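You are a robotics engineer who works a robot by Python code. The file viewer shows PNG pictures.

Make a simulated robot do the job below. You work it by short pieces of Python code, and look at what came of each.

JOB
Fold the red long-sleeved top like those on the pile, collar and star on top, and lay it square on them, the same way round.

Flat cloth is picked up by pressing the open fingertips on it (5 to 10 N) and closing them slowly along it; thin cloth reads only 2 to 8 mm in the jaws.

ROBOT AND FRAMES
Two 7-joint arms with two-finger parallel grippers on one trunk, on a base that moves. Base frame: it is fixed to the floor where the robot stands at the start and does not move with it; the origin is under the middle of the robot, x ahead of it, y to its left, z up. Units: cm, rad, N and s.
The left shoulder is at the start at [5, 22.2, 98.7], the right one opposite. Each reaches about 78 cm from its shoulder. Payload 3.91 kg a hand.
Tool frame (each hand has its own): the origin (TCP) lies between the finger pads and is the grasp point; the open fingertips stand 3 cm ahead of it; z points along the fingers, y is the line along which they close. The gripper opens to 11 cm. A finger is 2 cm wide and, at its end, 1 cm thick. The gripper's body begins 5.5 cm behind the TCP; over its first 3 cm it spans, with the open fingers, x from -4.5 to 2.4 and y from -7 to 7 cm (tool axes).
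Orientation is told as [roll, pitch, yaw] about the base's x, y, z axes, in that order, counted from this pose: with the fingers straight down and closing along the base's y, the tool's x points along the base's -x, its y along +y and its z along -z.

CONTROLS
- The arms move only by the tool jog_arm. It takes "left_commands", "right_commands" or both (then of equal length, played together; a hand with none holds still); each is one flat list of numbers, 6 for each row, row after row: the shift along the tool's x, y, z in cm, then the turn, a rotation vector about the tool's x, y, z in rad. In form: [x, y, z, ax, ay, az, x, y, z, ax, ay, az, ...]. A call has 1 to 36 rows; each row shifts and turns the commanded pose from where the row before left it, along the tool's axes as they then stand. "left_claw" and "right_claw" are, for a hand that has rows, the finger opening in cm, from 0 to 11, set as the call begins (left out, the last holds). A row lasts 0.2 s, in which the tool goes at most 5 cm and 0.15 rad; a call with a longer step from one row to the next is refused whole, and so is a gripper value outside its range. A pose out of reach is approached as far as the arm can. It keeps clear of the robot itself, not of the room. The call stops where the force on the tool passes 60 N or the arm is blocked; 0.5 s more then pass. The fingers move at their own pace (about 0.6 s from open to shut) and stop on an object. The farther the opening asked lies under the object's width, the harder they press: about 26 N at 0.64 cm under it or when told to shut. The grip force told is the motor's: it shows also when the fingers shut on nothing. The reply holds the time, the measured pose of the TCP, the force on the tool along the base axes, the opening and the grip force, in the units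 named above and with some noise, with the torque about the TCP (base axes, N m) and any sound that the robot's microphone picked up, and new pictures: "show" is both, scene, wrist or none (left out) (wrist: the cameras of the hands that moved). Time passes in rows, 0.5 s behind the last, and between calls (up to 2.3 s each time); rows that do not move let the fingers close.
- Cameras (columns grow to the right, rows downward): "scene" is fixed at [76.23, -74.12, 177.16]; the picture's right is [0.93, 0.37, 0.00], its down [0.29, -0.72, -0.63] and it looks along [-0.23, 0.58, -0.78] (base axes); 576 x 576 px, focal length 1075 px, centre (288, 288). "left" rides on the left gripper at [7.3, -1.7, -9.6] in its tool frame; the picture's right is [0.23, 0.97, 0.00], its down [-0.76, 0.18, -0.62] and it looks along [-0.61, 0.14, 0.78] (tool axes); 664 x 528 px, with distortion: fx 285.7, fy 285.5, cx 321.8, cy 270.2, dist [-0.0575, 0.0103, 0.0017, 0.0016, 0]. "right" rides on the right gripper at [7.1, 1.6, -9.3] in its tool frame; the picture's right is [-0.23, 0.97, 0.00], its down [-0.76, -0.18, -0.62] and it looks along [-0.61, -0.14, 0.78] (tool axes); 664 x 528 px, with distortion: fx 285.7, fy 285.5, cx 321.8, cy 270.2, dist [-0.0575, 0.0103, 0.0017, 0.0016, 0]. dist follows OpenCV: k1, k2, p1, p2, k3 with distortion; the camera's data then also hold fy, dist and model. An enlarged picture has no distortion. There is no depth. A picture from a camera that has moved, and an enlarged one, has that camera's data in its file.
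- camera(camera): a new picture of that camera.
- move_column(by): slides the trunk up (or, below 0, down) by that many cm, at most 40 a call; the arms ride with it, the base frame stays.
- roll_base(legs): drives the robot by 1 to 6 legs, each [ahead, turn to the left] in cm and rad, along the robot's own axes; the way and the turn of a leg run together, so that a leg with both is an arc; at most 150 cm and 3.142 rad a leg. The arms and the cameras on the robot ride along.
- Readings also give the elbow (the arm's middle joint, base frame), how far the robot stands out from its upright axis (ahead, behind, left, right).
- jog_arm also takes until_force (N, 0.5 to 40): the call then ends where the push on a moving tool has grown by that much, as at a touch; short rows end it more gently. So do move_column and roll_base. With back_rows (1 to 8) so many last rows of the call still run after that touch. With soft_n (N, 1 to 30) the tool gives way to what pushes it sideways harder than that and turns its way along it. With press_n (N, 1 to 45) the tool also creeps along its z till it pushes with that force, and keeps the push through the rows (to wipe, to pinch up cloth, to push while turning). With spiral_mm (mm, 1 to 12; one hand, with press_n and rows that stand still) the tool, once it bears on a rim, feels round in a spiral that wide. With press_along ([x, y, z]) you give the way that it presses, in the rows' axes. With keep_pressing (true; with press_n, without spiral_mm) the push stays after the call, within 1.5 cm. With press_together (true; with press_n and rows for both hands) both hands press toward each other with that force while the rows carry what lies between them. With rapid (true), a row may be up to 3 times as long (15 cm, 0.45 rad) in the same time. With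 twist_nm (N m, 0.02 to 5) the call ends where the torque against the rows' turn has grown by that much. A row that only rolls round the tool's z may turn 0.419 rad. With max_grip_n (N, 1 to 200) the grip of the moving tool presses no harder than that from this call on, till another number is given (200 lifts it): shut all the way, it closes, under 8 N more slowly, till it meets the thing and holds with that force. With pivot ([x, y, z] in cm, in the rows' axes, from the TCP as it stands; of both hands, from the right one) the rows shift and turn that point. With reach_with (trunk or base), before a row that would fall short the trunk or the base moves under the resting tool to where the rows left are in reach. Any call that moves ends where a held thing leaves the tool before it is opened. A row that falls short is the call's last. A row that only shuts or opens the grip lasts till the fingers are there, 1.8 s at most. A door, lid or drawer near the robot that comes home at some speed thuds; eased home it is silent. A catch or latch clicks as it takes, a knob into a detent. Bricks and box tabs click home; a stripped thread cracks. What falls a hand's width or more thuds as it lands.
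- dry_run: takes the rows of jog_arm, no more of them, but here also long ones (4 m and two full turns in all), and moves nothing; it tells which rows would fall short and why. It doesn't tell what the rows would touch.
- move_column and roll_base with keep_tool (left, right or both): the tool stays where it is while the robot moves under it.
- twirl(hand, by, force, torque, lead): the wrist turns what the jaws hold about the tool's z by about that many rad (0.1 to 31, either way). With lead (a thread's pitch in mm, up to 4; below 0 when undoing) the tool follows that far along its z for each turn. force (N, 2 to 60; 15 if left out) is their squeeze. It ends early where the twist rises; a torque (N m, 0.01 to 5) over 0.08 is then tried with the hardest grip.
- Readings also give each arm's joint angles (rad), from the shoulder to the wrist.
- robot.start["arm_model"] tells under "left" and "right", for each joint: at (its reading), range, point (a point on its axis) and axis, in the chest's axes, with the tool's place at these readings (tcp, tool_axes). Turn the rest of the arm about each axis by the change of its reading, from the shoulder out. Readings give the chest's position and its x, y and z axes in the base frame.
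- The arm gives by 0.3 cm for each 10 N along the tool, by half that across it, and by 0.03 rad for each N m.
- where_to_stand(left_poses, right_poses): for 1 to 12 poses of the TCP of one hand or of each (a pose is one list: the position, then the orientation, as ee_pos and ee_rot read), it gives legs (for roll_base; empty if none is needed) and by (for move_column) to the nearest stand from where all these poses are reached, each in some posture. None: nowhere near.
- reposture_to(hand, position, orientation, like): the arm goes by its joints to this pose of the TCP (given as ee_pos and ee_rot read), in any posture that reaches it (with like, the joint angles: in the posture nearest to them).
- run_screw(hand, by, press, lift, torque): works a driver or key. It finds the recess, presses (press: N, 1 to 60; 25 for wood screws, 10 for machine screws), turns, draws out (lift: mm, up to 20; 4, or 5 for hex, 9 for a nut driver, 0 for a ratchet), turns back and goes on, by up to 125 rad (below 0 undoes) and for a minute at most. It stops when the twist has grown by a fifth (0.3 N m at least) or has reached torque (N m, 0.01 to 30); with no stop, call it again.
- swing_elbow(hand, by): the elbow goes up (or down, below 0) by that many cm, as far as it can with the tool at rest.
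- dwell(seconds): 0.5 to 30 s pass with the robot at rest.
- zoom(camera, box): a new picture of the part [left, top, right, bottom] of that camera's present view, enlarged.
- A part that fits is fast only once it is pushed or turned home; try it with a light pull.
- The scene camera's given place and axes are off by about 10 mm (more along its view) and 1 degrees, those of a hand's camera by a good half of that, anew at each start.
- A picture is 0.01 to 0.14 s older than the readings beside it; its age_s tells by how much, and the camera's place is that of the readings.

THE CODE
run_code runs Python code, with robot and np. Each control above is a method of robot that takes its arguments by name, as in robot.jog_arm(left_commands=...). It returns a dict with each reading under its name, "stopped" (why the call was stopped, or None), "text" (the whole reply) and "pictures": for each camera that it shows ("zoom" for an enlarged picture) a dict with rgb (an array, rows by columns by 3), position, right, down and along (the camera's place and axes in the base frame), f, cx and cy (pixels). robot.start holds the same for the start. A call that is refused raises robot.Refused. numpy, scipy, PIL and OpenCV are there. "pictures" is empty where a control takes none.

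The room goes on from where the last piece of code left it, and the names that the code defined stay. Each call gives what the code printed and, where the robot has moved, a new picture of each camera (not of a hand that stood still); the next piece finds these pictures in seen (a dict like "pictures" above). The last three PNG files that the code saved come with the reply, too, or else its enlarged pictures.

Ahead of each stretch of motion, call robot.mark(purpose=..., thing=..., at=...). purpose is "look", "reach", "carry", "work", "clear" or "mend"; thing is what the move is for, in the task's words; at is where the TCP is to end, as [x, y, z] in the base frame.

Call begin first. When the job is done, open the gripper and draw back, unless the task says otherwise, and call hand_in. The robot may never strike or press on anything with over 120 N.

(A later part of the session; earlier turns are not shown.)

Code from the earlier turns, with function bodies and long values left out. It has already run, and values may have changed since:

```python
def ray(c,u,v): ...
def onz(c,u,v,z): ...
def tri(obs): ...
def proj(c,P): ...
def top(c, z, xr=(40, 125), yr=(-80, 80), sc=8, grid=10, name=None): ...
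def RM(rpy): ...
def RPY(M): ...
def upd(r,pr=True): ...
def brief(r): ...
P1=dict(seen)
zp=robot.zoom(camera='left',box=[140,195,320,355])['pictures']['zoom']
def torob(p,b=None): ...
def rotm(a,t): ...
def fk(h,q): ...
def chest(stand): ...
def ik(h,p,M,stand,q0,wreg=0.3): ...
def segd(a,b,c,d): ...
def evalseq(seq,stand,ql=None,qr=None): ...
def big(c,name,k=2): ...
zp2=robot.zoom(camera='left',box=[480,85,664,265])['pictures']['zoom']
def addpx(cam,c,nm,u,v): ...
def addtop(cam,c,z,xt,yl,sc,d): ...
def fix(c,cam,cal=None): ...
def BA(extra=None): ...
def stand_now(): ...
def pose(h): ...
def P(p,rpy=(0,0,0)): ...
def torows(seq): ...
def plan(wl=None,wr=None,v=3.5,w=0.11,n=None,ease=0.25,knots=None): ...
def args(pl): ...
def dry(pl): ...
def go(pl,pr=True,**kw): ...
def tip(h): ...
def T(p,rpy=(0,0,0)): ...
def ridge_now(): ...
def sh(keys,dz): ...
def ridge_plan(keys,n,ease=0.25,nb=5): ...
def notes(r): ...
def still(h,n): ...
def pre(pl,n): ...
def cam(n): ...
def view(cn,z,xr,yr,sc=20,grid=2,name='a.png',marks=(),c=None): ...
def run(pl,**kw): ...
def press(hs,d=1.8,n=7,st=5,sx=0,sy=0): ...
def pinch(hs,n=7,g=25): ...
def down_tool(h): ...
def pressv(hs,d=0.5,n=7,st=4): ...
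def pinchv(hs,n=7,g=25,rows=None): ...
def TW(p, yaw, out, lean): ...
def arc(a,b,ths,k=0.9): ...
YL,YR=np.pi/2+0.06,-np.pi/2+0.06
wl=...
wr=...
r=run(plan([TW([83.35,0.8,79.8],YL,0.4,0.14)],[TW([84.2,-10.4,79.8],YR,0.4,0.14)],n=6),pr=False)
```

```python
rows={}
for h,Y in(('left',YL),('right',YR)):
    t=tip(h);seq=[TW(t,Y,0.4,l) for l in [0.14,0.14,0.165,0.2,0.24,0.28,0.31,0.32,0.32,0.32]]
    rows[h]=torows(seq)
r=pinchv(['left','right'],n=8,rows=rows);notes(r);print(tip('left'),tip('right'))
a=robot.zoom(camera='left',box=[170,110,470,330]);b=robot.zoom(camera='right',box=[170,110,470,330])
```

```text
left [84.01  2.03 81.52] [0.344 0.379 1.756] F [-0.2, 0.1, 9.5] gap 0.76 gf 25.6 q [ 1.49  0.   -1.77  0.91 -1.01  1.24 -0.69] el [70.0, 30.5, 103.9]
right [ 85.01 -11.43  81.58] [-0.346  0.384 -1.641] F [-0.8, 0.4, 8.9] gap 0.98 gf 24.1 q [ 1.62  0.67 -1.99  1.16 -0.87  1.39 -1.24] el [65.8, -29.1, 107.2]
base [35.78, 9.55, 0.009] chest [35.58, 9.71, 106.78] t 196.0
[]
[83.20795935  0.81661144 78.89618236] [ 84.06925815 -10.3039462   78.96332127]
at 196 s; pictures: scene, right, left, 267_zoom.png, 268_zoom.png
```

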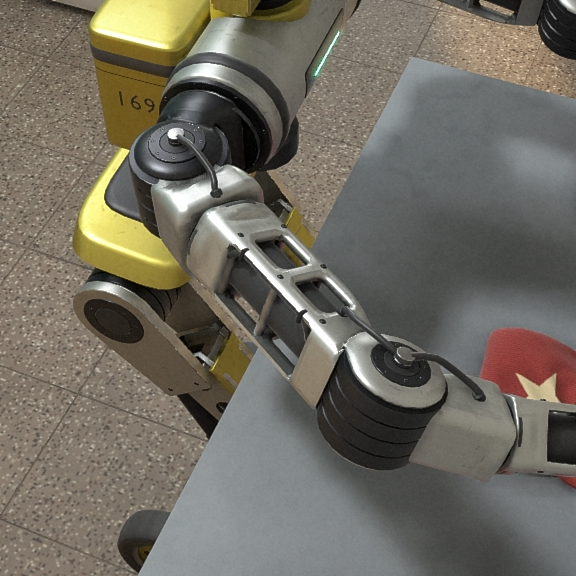

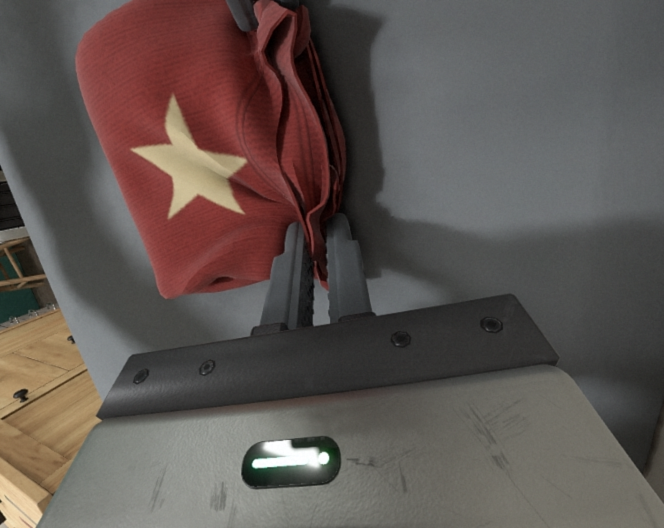

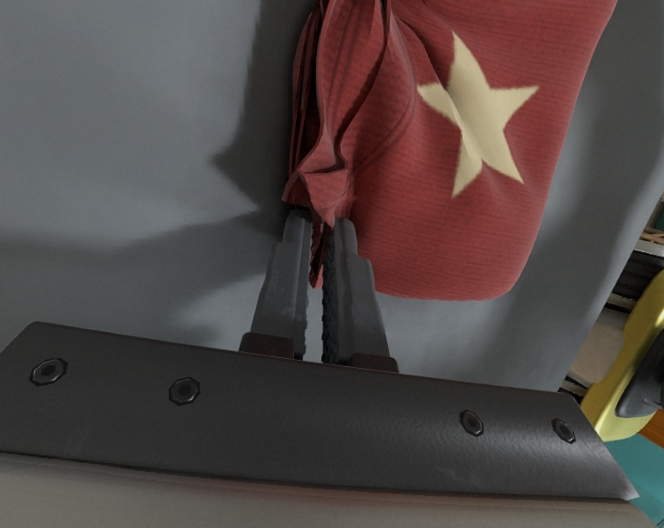

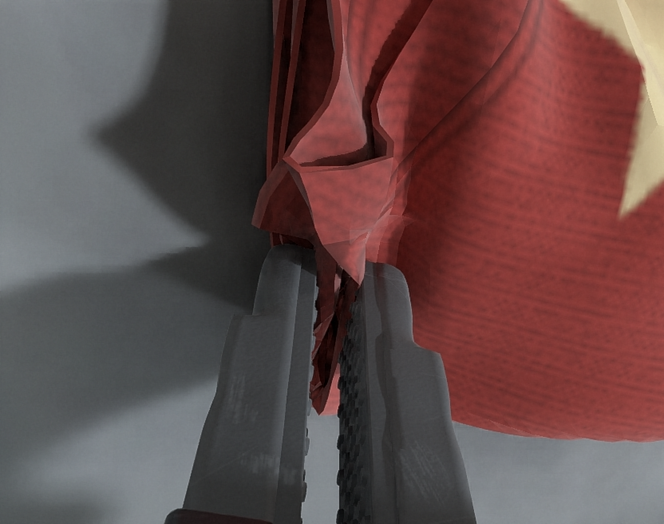

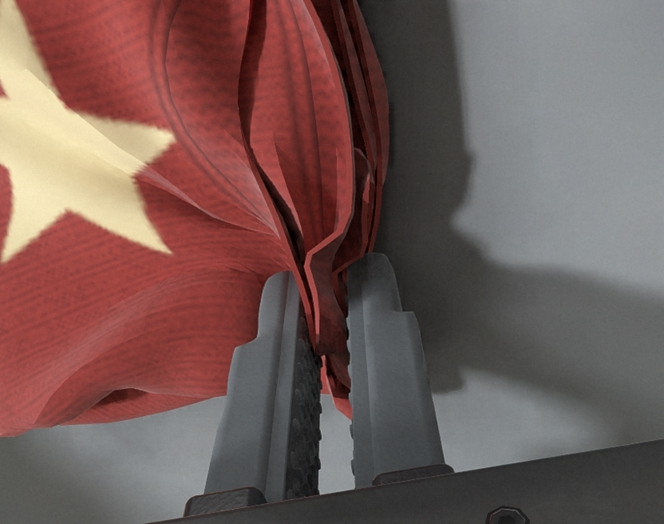

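```python
A,B,C=fix(zp,'left'),fix(zp2,'left'),fix(P1['right'],'right')
for nm,a,b in [('collar R',(300,706),(511,945)),('collar L',(608,868),(866,945)),('star top',(585,698),(885,718)),('star armR',(487,540),(793,613)),('star legR',(655,480),(1092,340)),('near R top',(520,150),(783,100)),('near R bot',(543,92),(665,97)),('far L',(745,930),(1053,935))]:
    p,e=tri([(A,a[0]/2,a[1]/2),(B,b[0]/2,b[1]/2)]);print(nm,p.round(1),e)
for z in(80.3,81): print('far R top',onz(B,310/2,918/2,z).round(1),'near L',onz(A,1130/2,605/2,z).round(1))
print('far R bot',onz(B,222/2,870/2,78.4).round(1))
view('left',81.8,(70,100),(20,48),sc=30,grid=2,name='a.png',c=zp);view('left',81.8,(70,100),(20,48),sc=30,grid=2,name='b.png',c=zp2);
view('left',81,(66,92),(-18,8),sc=30,grid=2,name='c.png');
```

```text
collar R [93.9 29.4 81.3] [0.01, 0.01]
collar L [94.3 38.1 81.2] [0.01, 0.01]
star top [87.8 34.2 82.1] [0.12, 0.12]
star armR [84.9 30.3 82.4] [0.2, 0.2]
star legR [79.8 31.9 83.4] [0.03, 0.03]
near R top [76.2 26.3 81.3] [0.02, 0.02]
near R bot [76.4 26.1 78.9] [0.01, 0.01]
far L [94.1 42.2 81.3] [0.05, 0.05]
far R top [93.5 25.  80.3] near L [78.3 43.  80.3]
far R top [93.  24.5 81. ] near L [77.8 42.6 81. ]
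far R bot [93.2 23.6 78.4]
at 196 s; pictures: a.png, b.png, c.png
```

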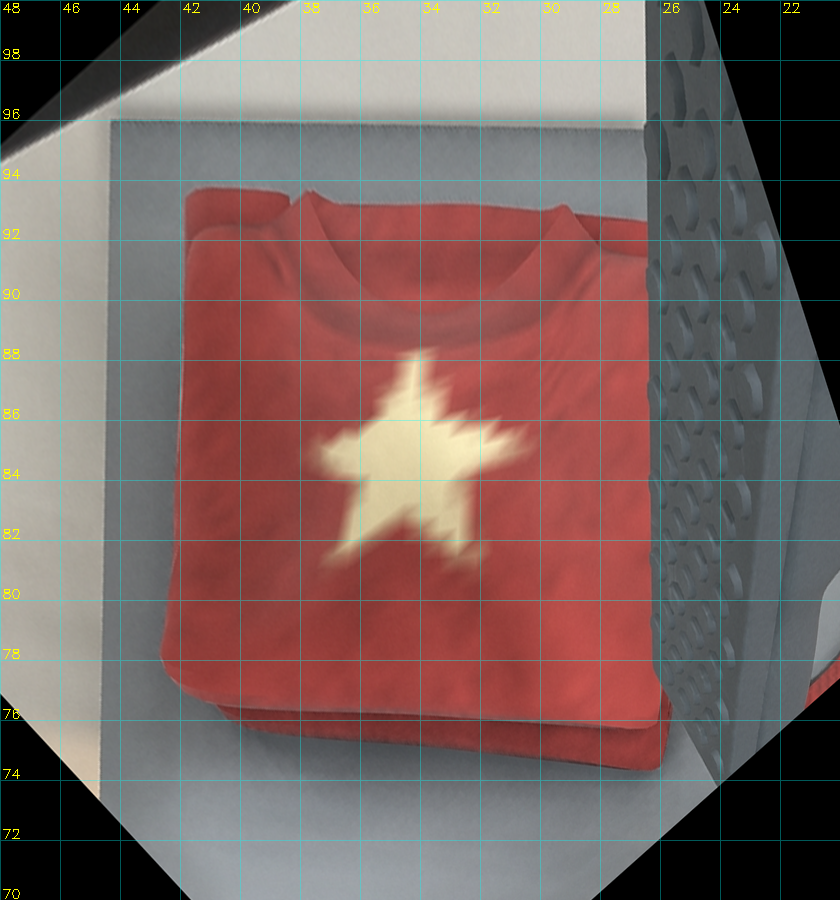

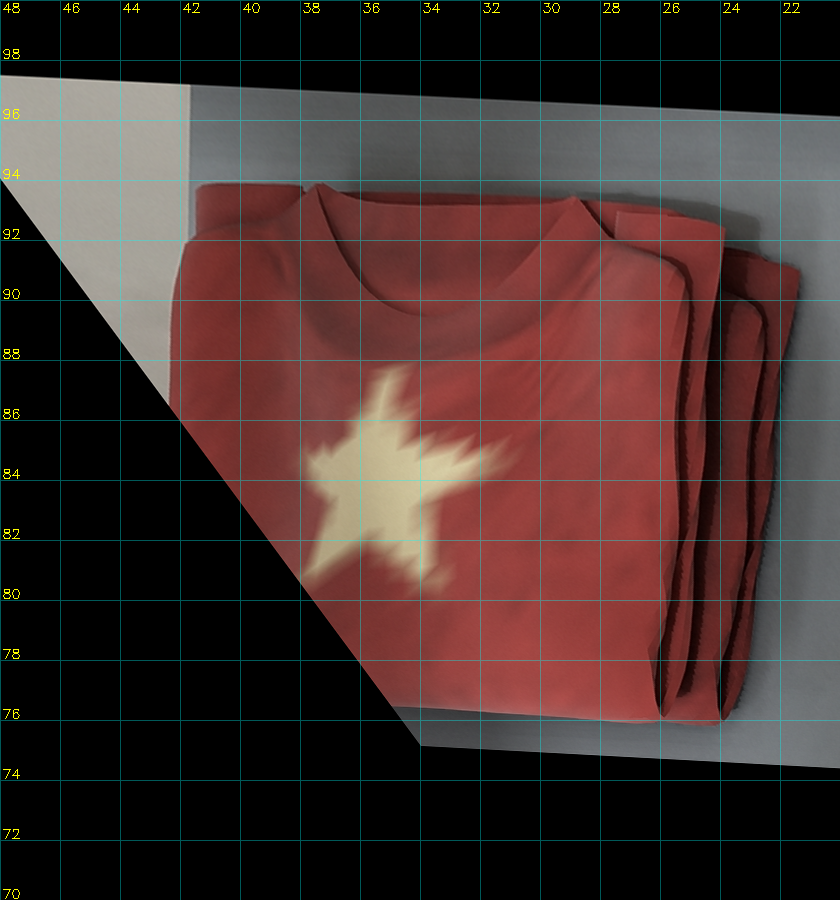

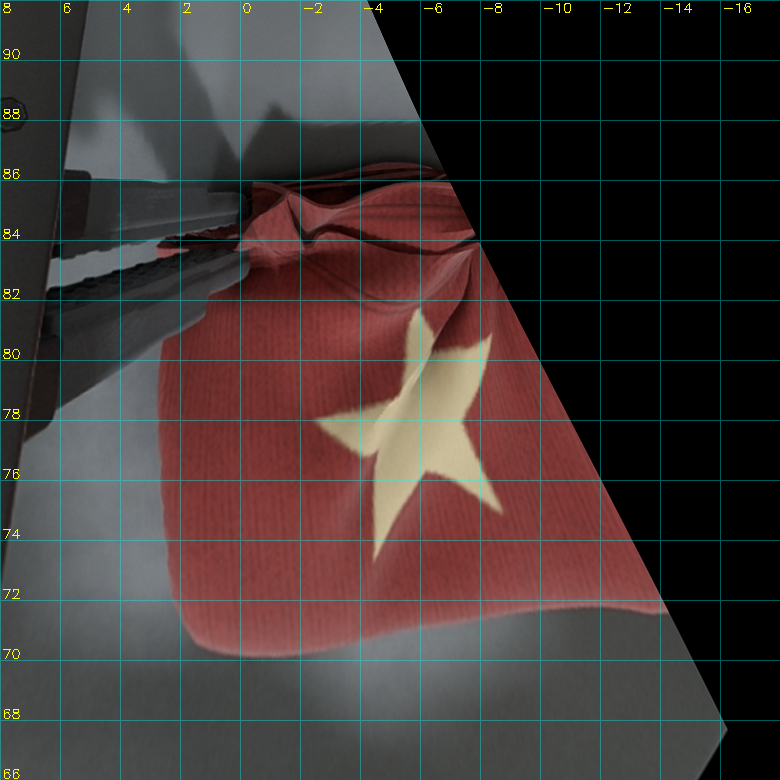

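```python
DD=float(np.linalg.norm((tip('left')-tip('right'))[:2]))
def pair(c,th,ll,lr,ol=0.4,orr=0.4):
    u=np.array([-np.sin(th),np.cos(th),0])*DD/2;c=np.array(c,float)
    return TW(c+u,np.pi/2+th-0.017,ol,ll),TW(c-u,-np.pi/2+th-0.017,orr,lr)
def pplan(keys,**kw):
    ps=[pair(*k) for k in keys];return plan([a for a,b in ps],[b for a,b in ps],**kw)
lift=[([82.7,-4.8,83],0.077,0.3,0.3),([79.5,-4.5,89],0.07,0.2,0.2),([75.5,-2,95],0.06,0.08,0.08)]
carry=[([73.3,12,98.5],0.02,0,0),([73.3,28,98.8],-0.04,0,0,0.4,0.43),([74,34.6,98],-0.047,0,0,0.4,0.45)]
lay=[([80,34.35,94],-0.047,0.08,0.03,0.4,0.47),([85.5,34.1,88.7],-0.047,0.15,0.05,0.4,0.5),([89.3,33.95,83.4],-0.047,0.18,0.04,0.4,0.5)]
d=dry(pplan(lift+carry+lay,n=36,ease=0.02))
if 'every row' in d['text']:
    robot.mark(purpose='carry',thing='folded top',at=[75.5,4.7,97.8])
    r=run(pplan(lift,v=2.2))
```

```text
rows 36 every row is in reach
left [75.35  4.64 97.36] [0.098 0.391 1.653] F [-0.8, -1.4, 0.2] gap 0.74 gf 24.3 q [ 1.91  0.3  -1.71  1.68 -1.08  1.14 -0.23] el [67.7, 39.4, 116.1]
right [76.07 -8.68 97.2 ] [-0.091  0.391 -1.566] F [-1.0, -0.7, -1.0] gap 0.93 gf 23.1 q [ 2.05  1.   -1.91  1.88 -0.97  1.34 -0.78] el [57.3, -36.2, 114.3]
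base [35.78, 9.55, 0.009] chest [35.7, 9.68, 106.74] t 199.1
[]
at 199 s; pictures: scene, right, left
```

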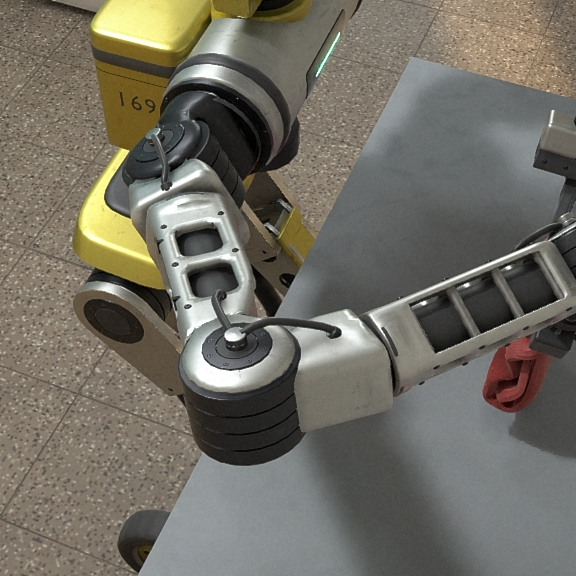

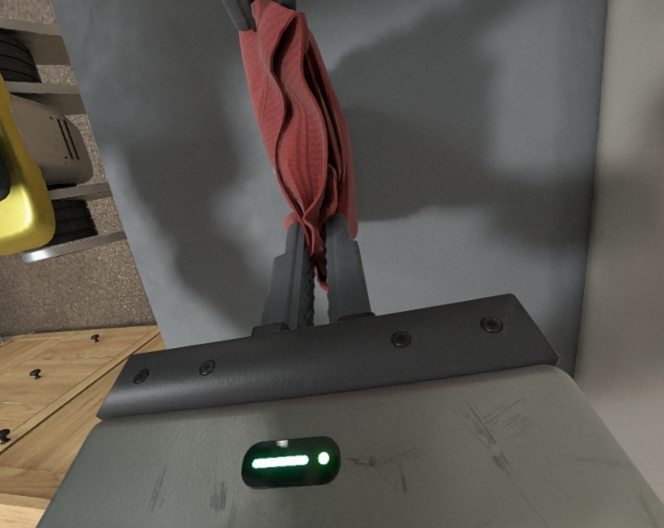

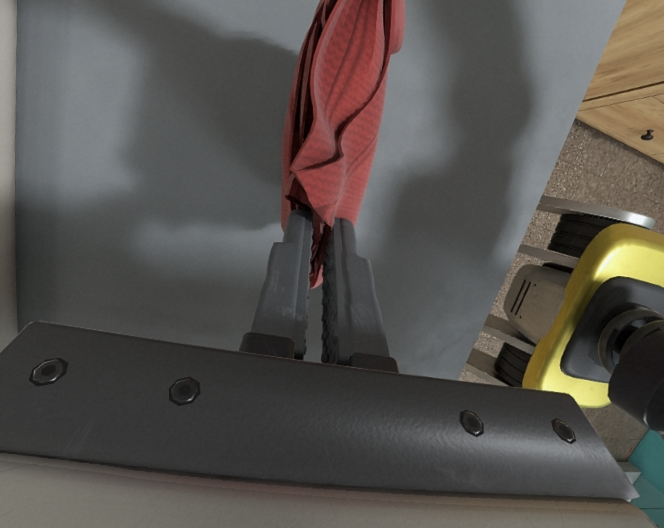

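```python
import inspect
print(carry); print(lay)
print(pose('left'),pose('right'))
print(tip('left'),tip('right'))
from PIL import Image
for c in ('scene','left','right'):
    p=robot.camera(camera=c)['pictures'][c]
    Image.fromarray(p['rgb']).save(f'now_{c}.png')
```

```text
[([73.3, 12, 98.5], 0.02, 0, 0), ([73.3, 28, 98.8], -0.04, 0, 0, 0.4, 0.43), ([74, 34.6, 98], -0.047, 0, 0, 0.4, 0.45)]
[([80, 34.35, 94], -0.047, 0.08, 0.03, 0.4, 0.47), ([85.5, 34.1, 88.7], -0.047, 0.15, 0.05, 0.4, 0.5), ([89.3, 33.95, 83.4], -0.047, 0.18, 0.04, 0.4, 0.5)]
(array([75.35,  4.64, 97.36]), array([[ 0.07591407, -0.99490309, -0.06636934],
       [-0.92140644, -0.04455373, -0.38603773],
       [ 0.38111313,  0.09045883, -0.92009238]])) (array([76.07, -8.68, 97.2 ]), array([[-0.00443432,  0.99568479, -0.09269378],
       [ 0.92451777,  0.03940951,  0.379096  ],
       [ 0.38111313, -0.08401602, -0.92070304]]))
[75.15089199  3.4818868  94.59972287] [75.79191865 -7.54271201 94.43789088]
at 200 s; pictures: now_scene.png, now_left.png, now_right.png
```

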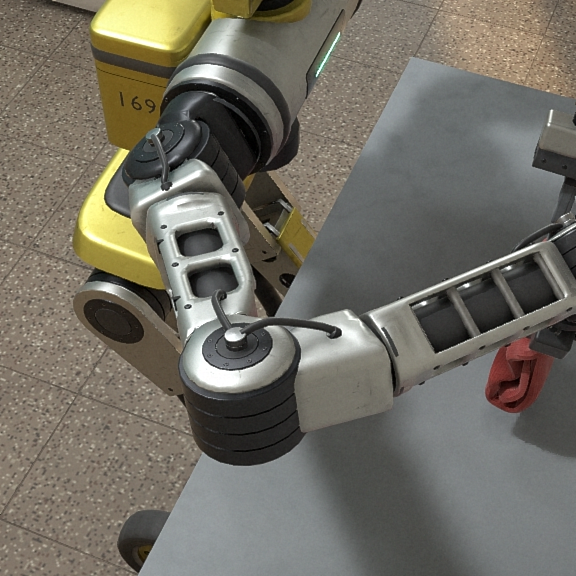

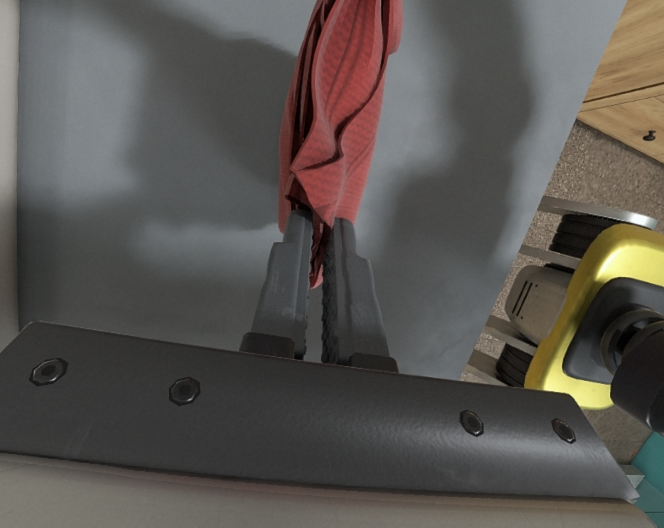

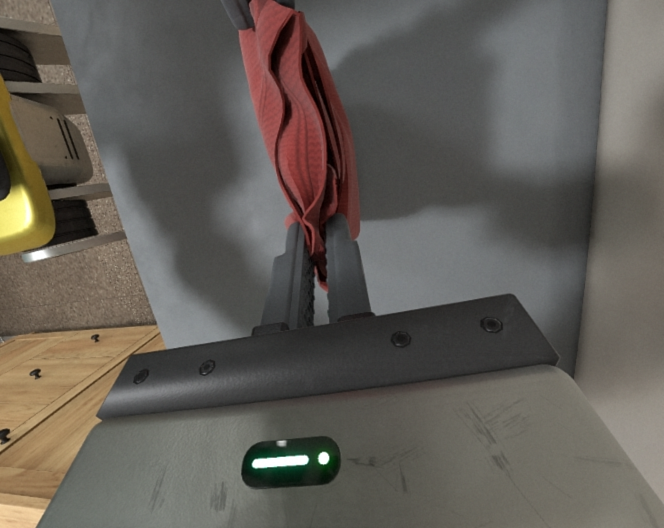

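```python
robot.mark(purpose='carry',thing='folded red top',at=[74,34.6,100.8])
pl=pplan(carry,v=2.5)
print(len(pl['left']))
r=run(pl)
print(tip('left'),tip('right'))
```

```text
22
left [ 74.28  41.4  100.51] [-0.004  0.405  1.506] F [0.4, -1.5, 1.6] gap 0.73 gf 24.3 q [ 1.96  1.3  -1.66  1.78 -1.04  1.64 -1.08] el [49.3, 60.2, 110.3]
right [ 73.64  27.72 100.77] [ 0.     0.452 -1.635] F [-0.7, -0.5, -0.3] gap 0.91 gf 22.7 q [ 2.08 -0.05 -1.78  1.44 -0.98  0.98 -0.11] el [67.0, -8.6, 120.9]
base [35.77, 9.55, 0.009] chest [35.69, 9.68, 106.72] t 204.3
[]
[74.21543608 40.21965675 97.75271487] [73.72406808 29.027597   98.07127389]
at 204 s; pictures: scene, right, left
```

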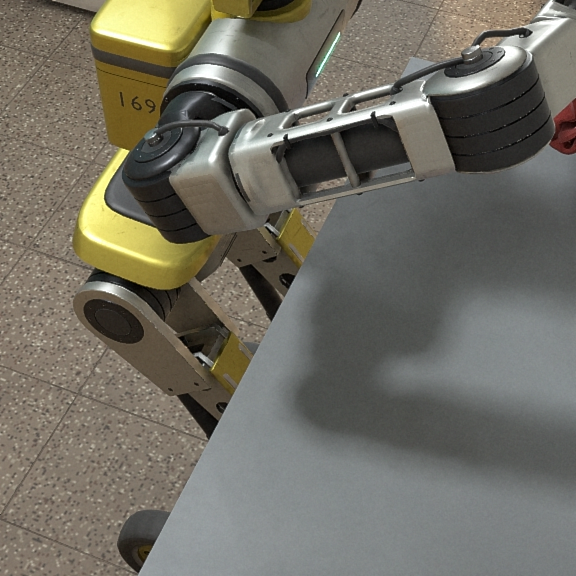

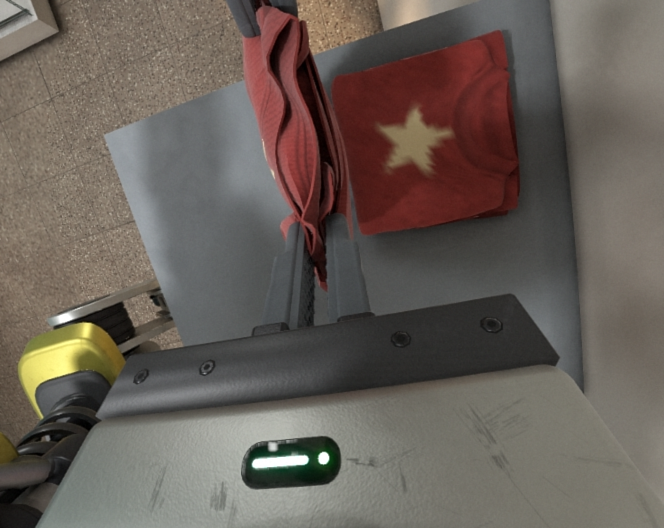

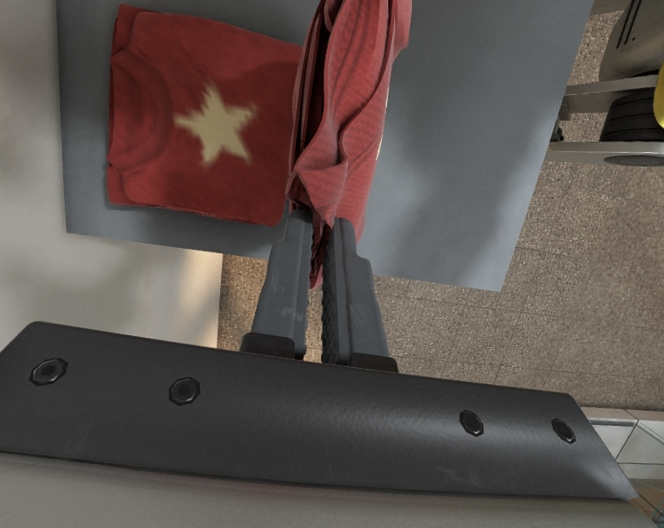

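```python
cL=view('left',82,(68,100),(18,50),sc=24,grid=2,name='a.png')
cR=view('right',82,(68,100),(18,50),sc=24,grid=2,name='b.png')
```

```text
at 205 s; pictures: a.png, b.png
```

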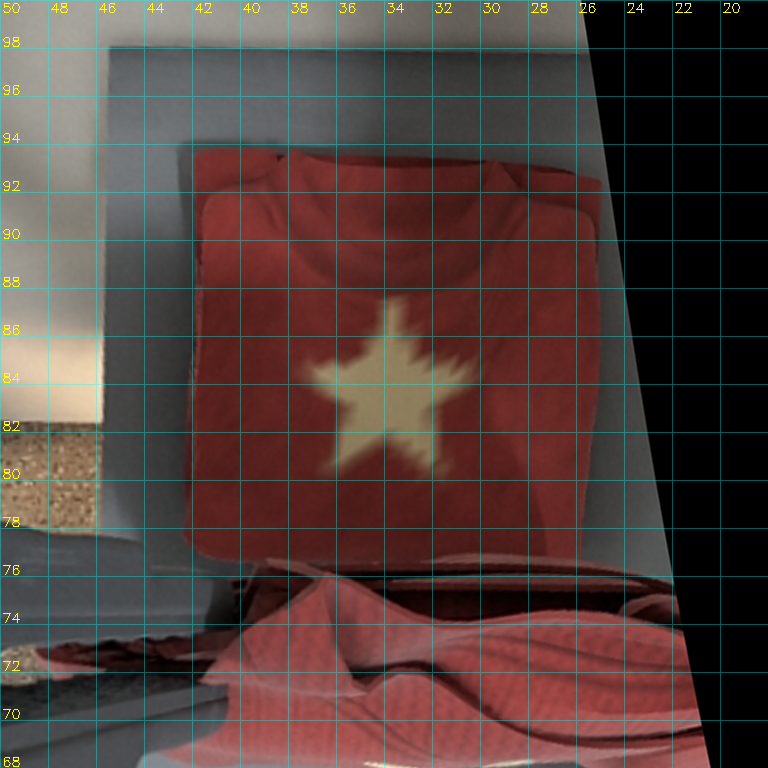

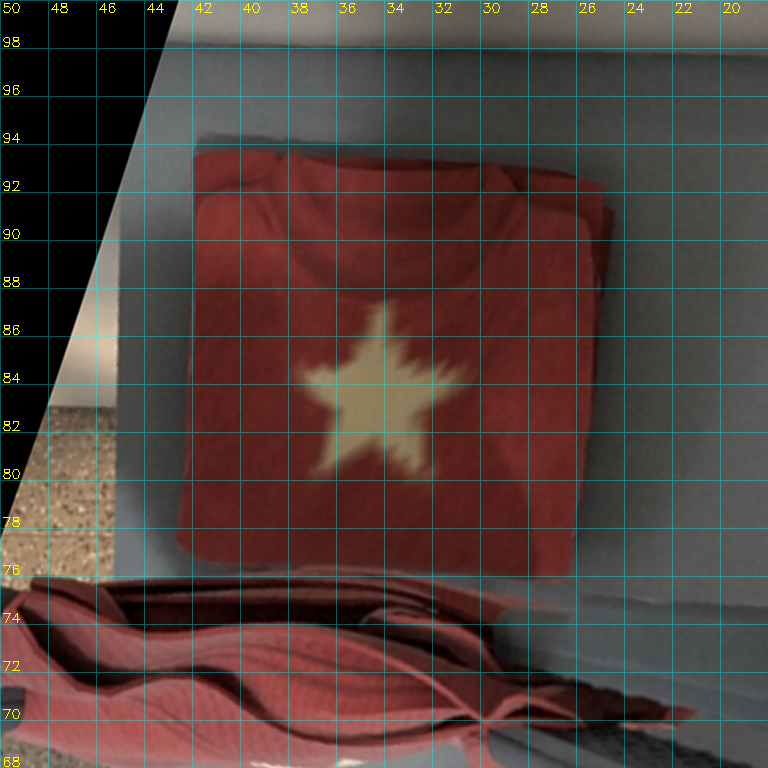

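```python
robot.mark(purpose='carry',thing='folded red top onto the pile',at=[86,34.1,91.3])
pl=pplan([([80,34.35,94.3],-0.047,0.08,0.03,0.4,0.47),([86,34.1,88.6],-0.047,0.15,0.05,0.4,0.5)],v=1.8)
print(len(pl['left']))
r=run(pl)
print(tip('left'),tip('right'))
cL=view('left',84,(68,100),(18,50),sc=24,grid=2,name='a.png')
cR=view('right',84,(68,100),(18,50),sc=24,grid=2,name='b.png')
```

```text
14
left [86.77 40.76 91.42] [0.159 0.391 1.569] F [-0.2, 0.9, 1.4] gap 0.74 gf 23.3 q [ 1.72  0.83 -1.76  1.11 -1.03  1.6  -1.36] el [61.4, 53.0, 109.4]
right [85.78 27.05 91.21] [-0.056  0.503 -1.663] F [-2.0, -0.9, 0.0] gap 0.91 gf 22.5 q [ 1.72 -0.14 -1.81  0.92 -0.99  1.04 -0.55] el [69.8, -5.9, 110.6]
base [35.77, 9.55, 0.009] chest [35.69, 9.67, 106.68] t 207.7
[]
[86.29298016 39.63193762 88.68140048] [85.74574549 28.50322824 88.58569927]
at 208 s; pictures: scene, right, left, a.png, b.png
```

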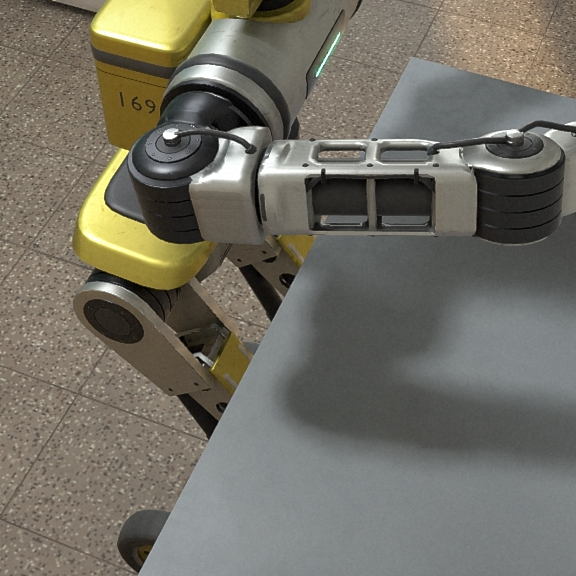

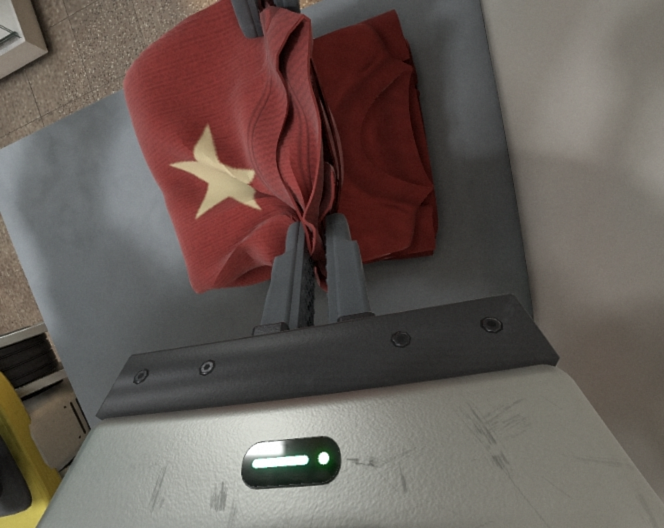

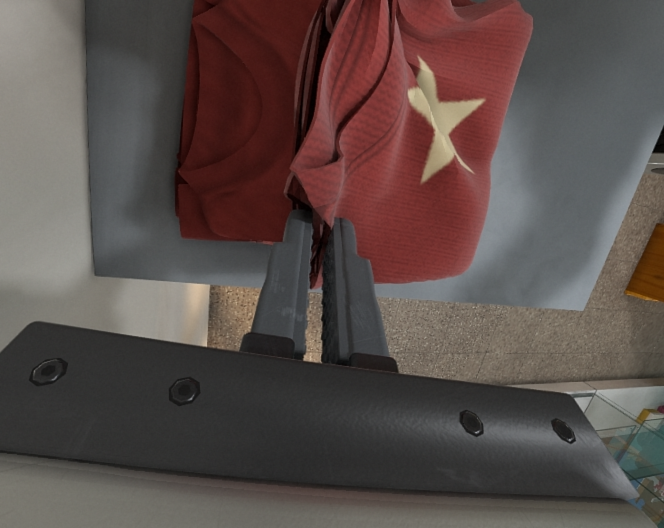

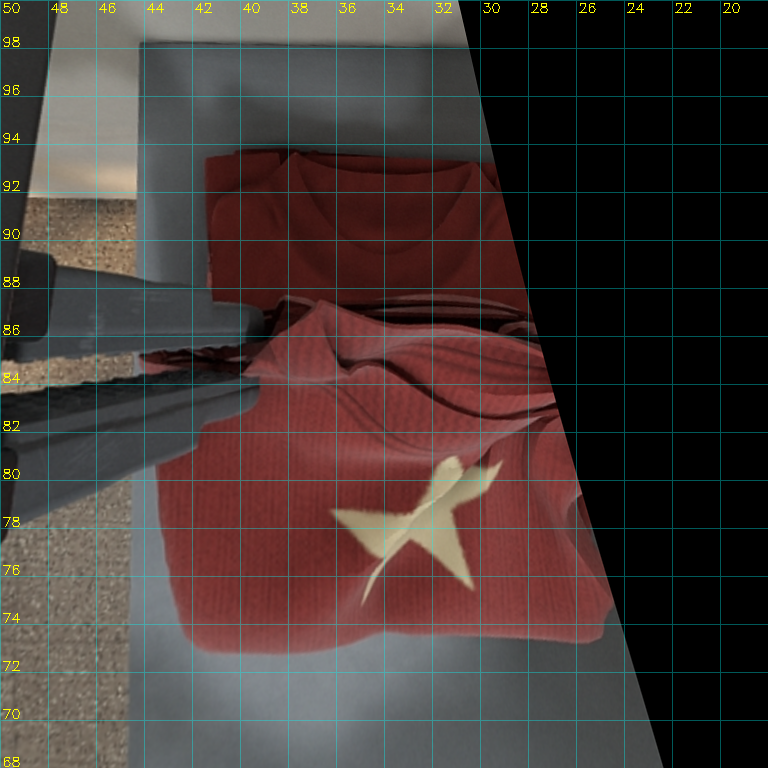

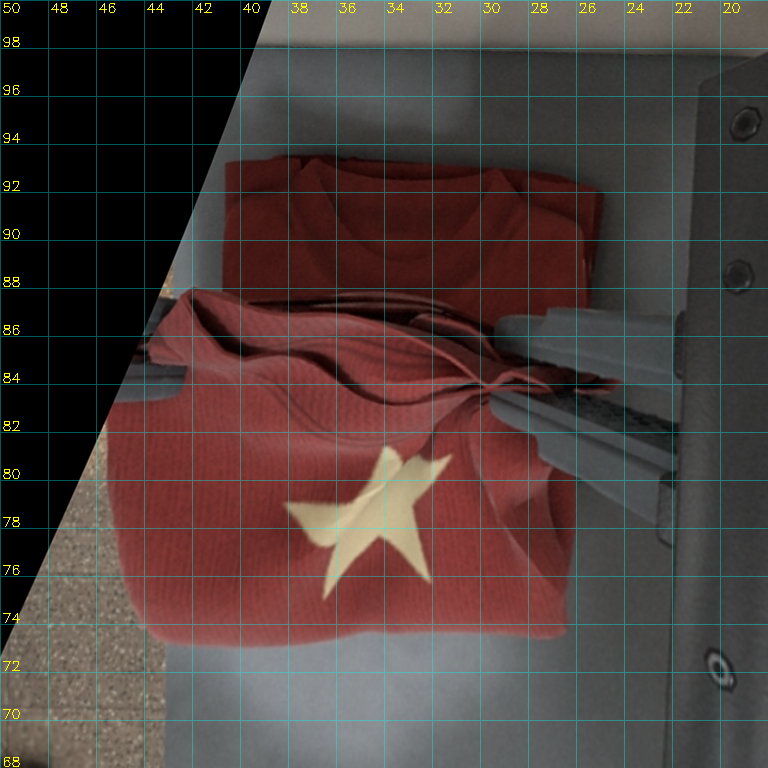

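```python
big(cL,'a.png');big(cR,'b.png')
print(fix(cL,'left')['position'],fix(cR,'right')['position'])
```

```text
[ 89.49120441  37.39836507 101.79394584] [ 88.34836145  28.74404258 104.30606084]
at 208 s; pictures: a.png, b.png
```

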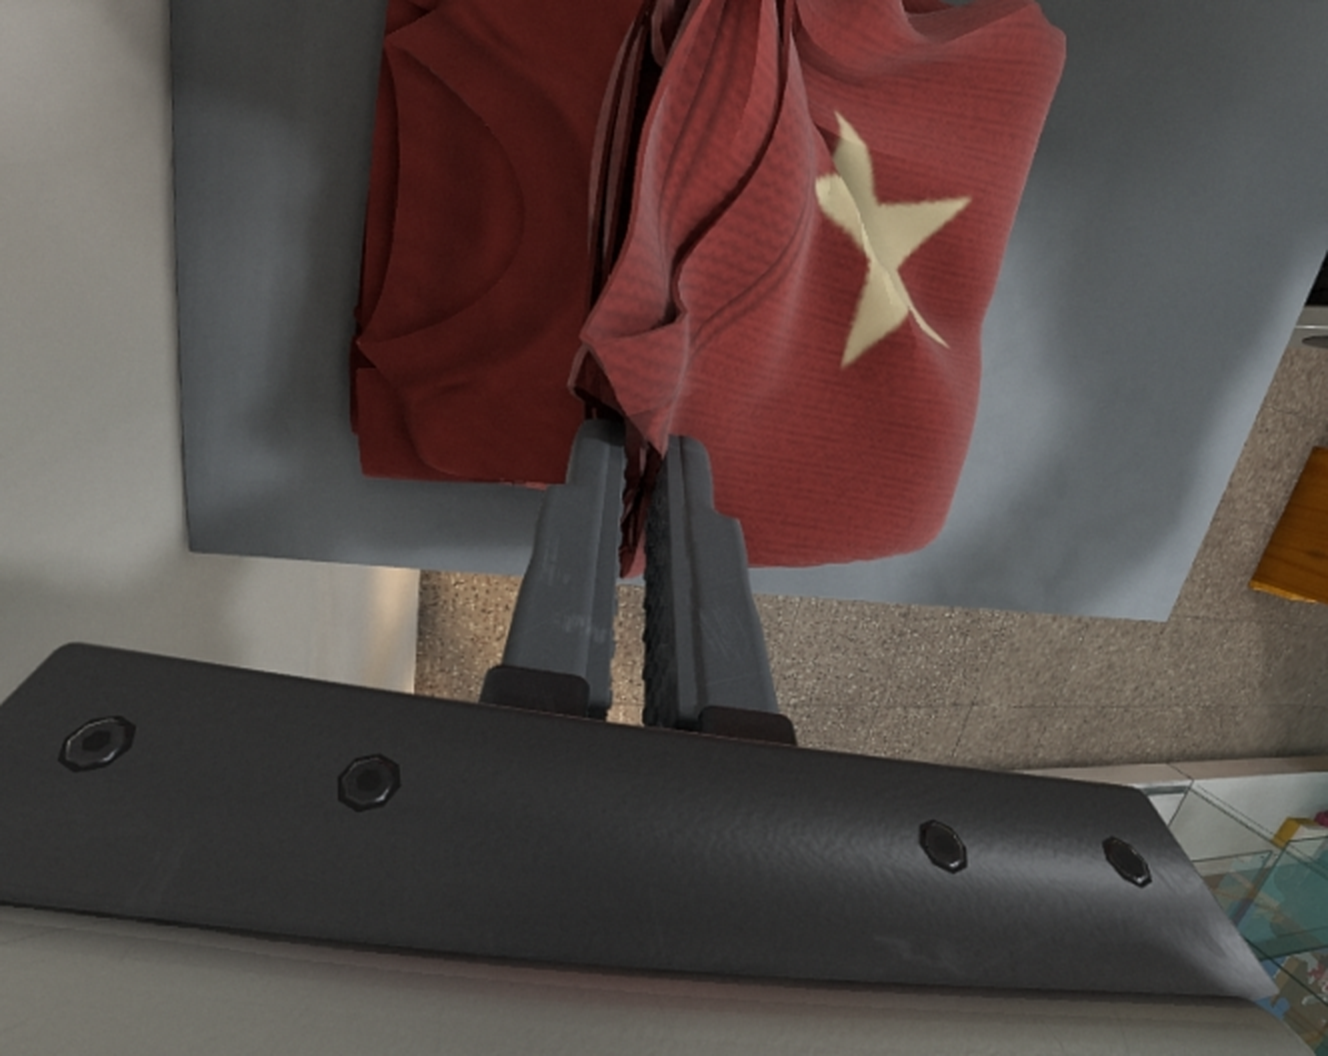

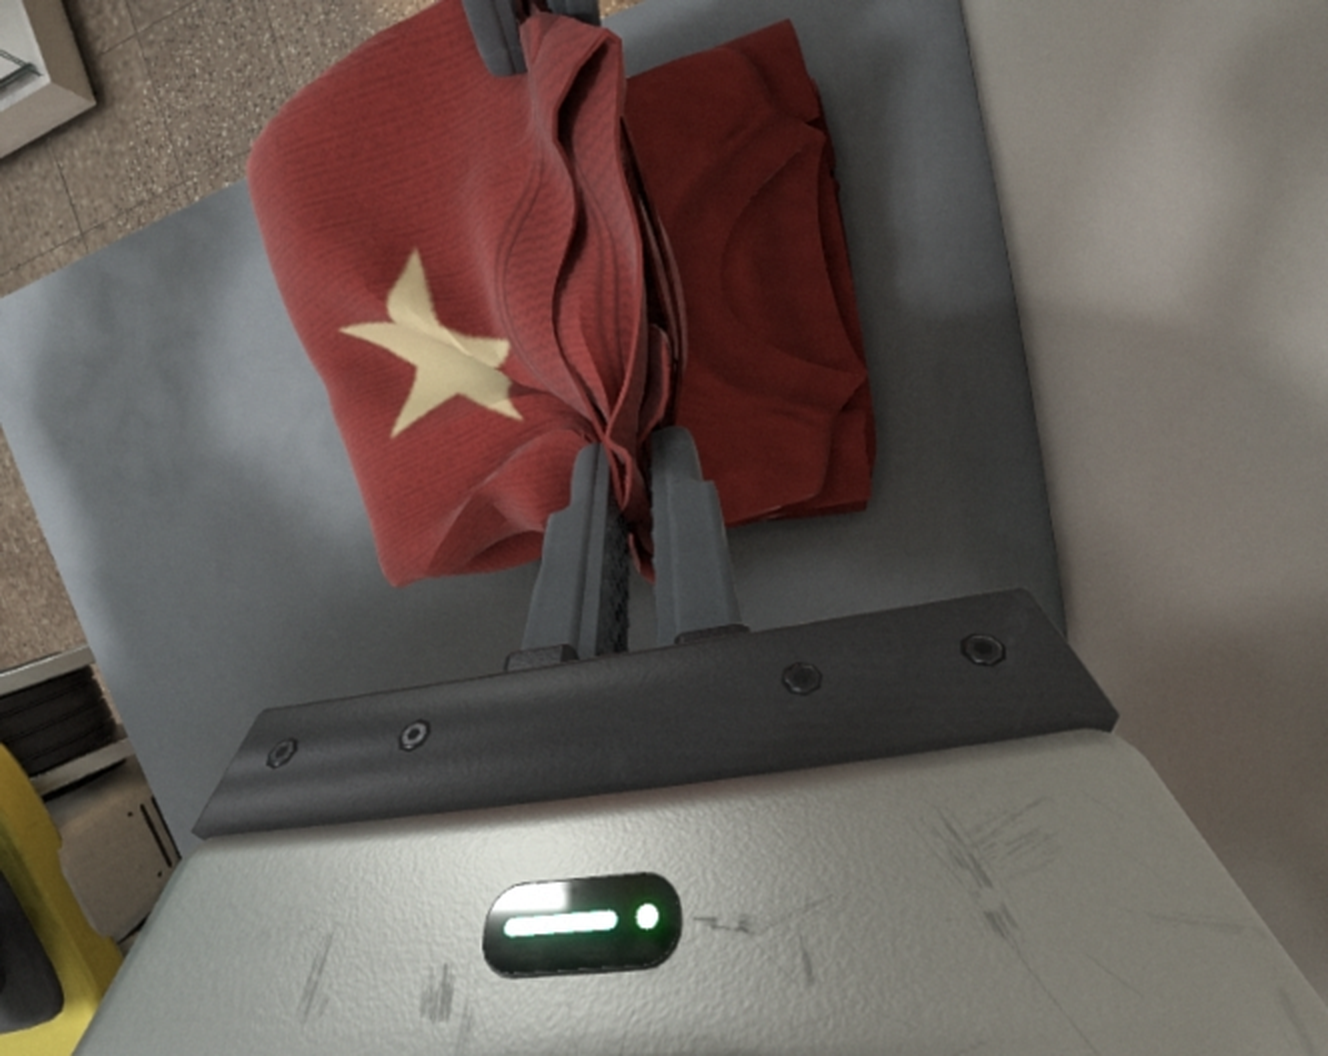

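```python
L=fix(cL,'left');R=fix(cR,'right')
pts={'star legL':((949,347),(339,329)),'star legR':((971,197),(391,437)),'star armL':((843,367),(415,248)),'star armR':((836,111),(522,419)),
'fold R corner':((1066,40),(393,585)),'fold L corner':((945,535),(250,160)),'pile collar L':((357,343),(824,133)),'pile collar R':((386,43),(866,378)),'pile far L':((363,476),(790,20))}
for k,(a,b) in pts.items():
    p,e=tri([(L,a[0]/2,a[1]/2),(R,b[0]/2,b[1]/2)]);print(k,p.round(1),e)
```

```text
star legL [77.1 35.4 86.9] [0.07, 0.07]
star legR [77.8 31.5 87.1] [0.08, 0.08]
star armL [80.7 36.5 87.5] [0.07, 0.07]
star armR [82.4 30.7 87.5] [0.08, 0.08]
fold R corner [75.5 26.7 86.4] [0.04, 0.04]
fold L corner [76.4 40.7 88. ] [0.06, 0.06]
pile collar L [94.  37.8 81.9] [0.08, 0.08]
pile collar R [93.7 29.2 81. ] [0.1, 0.1]
pile far L [94.  42.2 81.2] [0.04, 0.04]
at 208 s; pictures: none, as the robot has not moved
```

```python
robot.mark(purpose='carry',thing='folded red top onto the pile',at=[89.2,33.9,86.2])
pl=pplan([([87.9,33.95,85.8],-0.047,0.17,0.045,0.4,0.5),([88.9,33.85,83.4],-0.047,0.18,0.04,0.4,0.5)],v=1.4)
print(len(pl['left']))
r=run(pl)
print(tip('left'),tip('right'))
cL=view('left',85,(68,100),(18,50),sc=24,grid=2,name='a.png')
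cR=view('right',85,(68,100),(18,50),sc=24,grid=2,name='b.png')
```

```text
8
left [89.56 40.57 86.78] [0.19  0.396 1.576] F [-2.7, 1.4, 13.7] gap 0.78 gf 25.6 q [ 1.59  0.67 -1.76  0.81 -1.02  1.61 -1.5 ] el [64.7, 49.3, 106.9]
right [88.39 26.93 86.9 ] [-0.051  0.506 -1.655] F [-6.9, -1.3, 16.1] gap 0.93 gf 23.5 q [ 1.59 -0.23 -1.81  0.67 -1.    1.06 -0.72] el [69.4, -3.4, 106.8]
base [35.76, 9.55, 0.009] chest [35.45, 9.61, 106.73] t 209.5
[]
[88.99934425 39.43069871 84.0619754 ] [88.35974064 28.38987386 84.27934118]
at 210 s; pictures: scene, right, left, a.png, b.png
```

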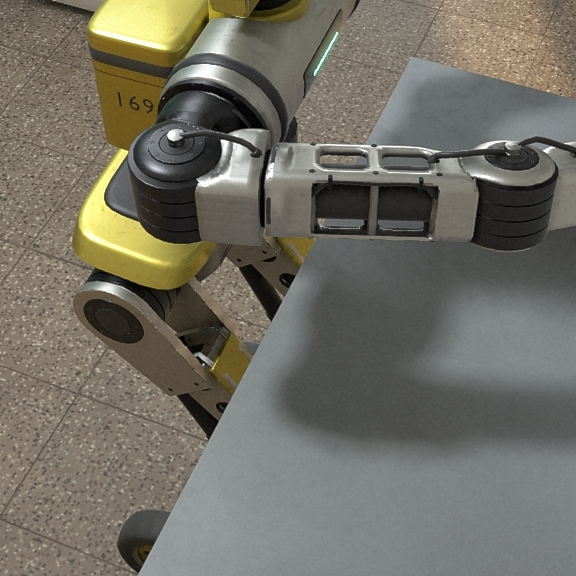

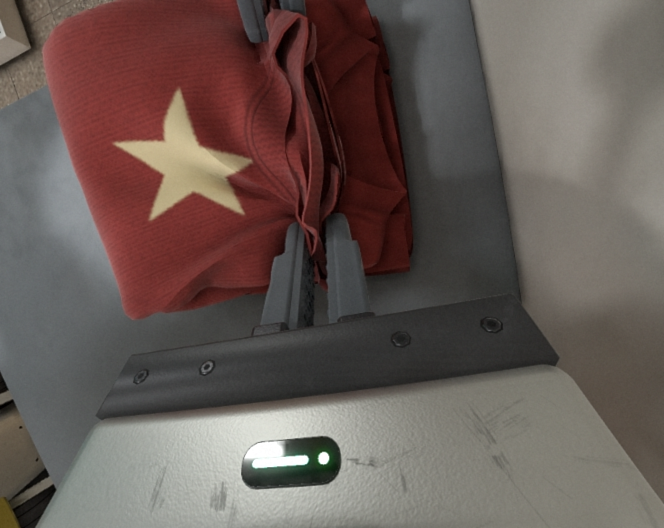

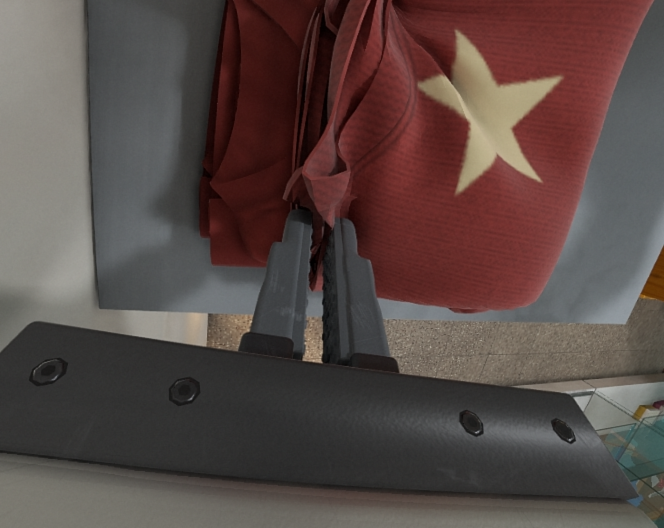

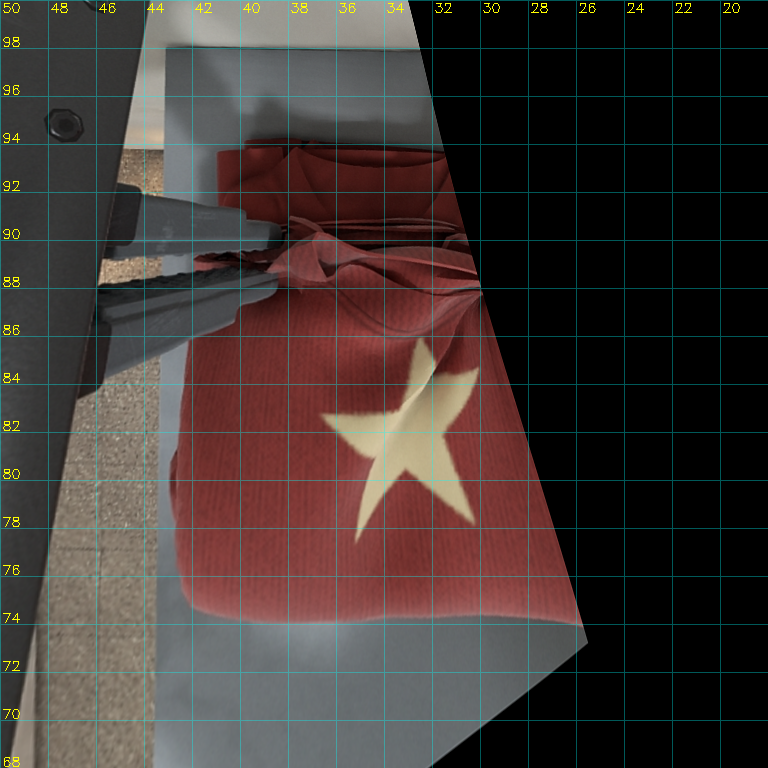

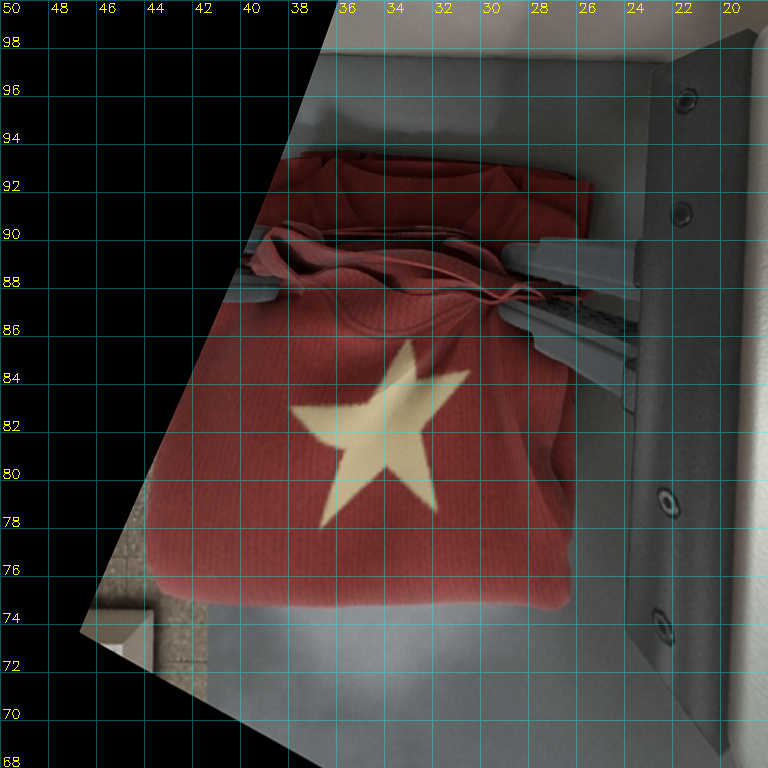

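```python
big(cL,'a.png');big(cR,'b.png')
L=fix(cL,'left');R=fix(cR,'right')
print(L['position'],R['position'])
pts={'star legL':((543,182),(111,143)),'star legR':((564,76),(149,221)),'star armL':((456,195),(179,87)),'star armR':((457,30),(245,215)),'star top':((418,84),(254,160)),
'fold L corner':((535,302),(44,48)),'pile collar L':((209,179),(375,37))}
for k,(a,b) in pts.items():
    p,e=tri([(L,*a),(R,*b)]);print(k,p.round(1),e)
```

```text
[92.57579848 37.24590917 97.07970748] [ 90.88926986  28.5680929  100.00800556]
star legL [79.7 35.6 87. ] [0.09, 0.09]
star legR [80.3 31.3 86.9] [0.06, 0.06]
star armL [84.1 36.8 86.8] [0.06, 0.06]
star armR [84.8 30.3 85.4] [0.04, 0.04]
star top [86.3 32.8 85.7] [0.03, 0.03]
fold L corner [77.4 41.4 86.8] [0.02, 0.02]
pile collar L [93.9 37.6 83. ] [0.19, 0.19]
at 210 s; pictures: a.png, b.png
```

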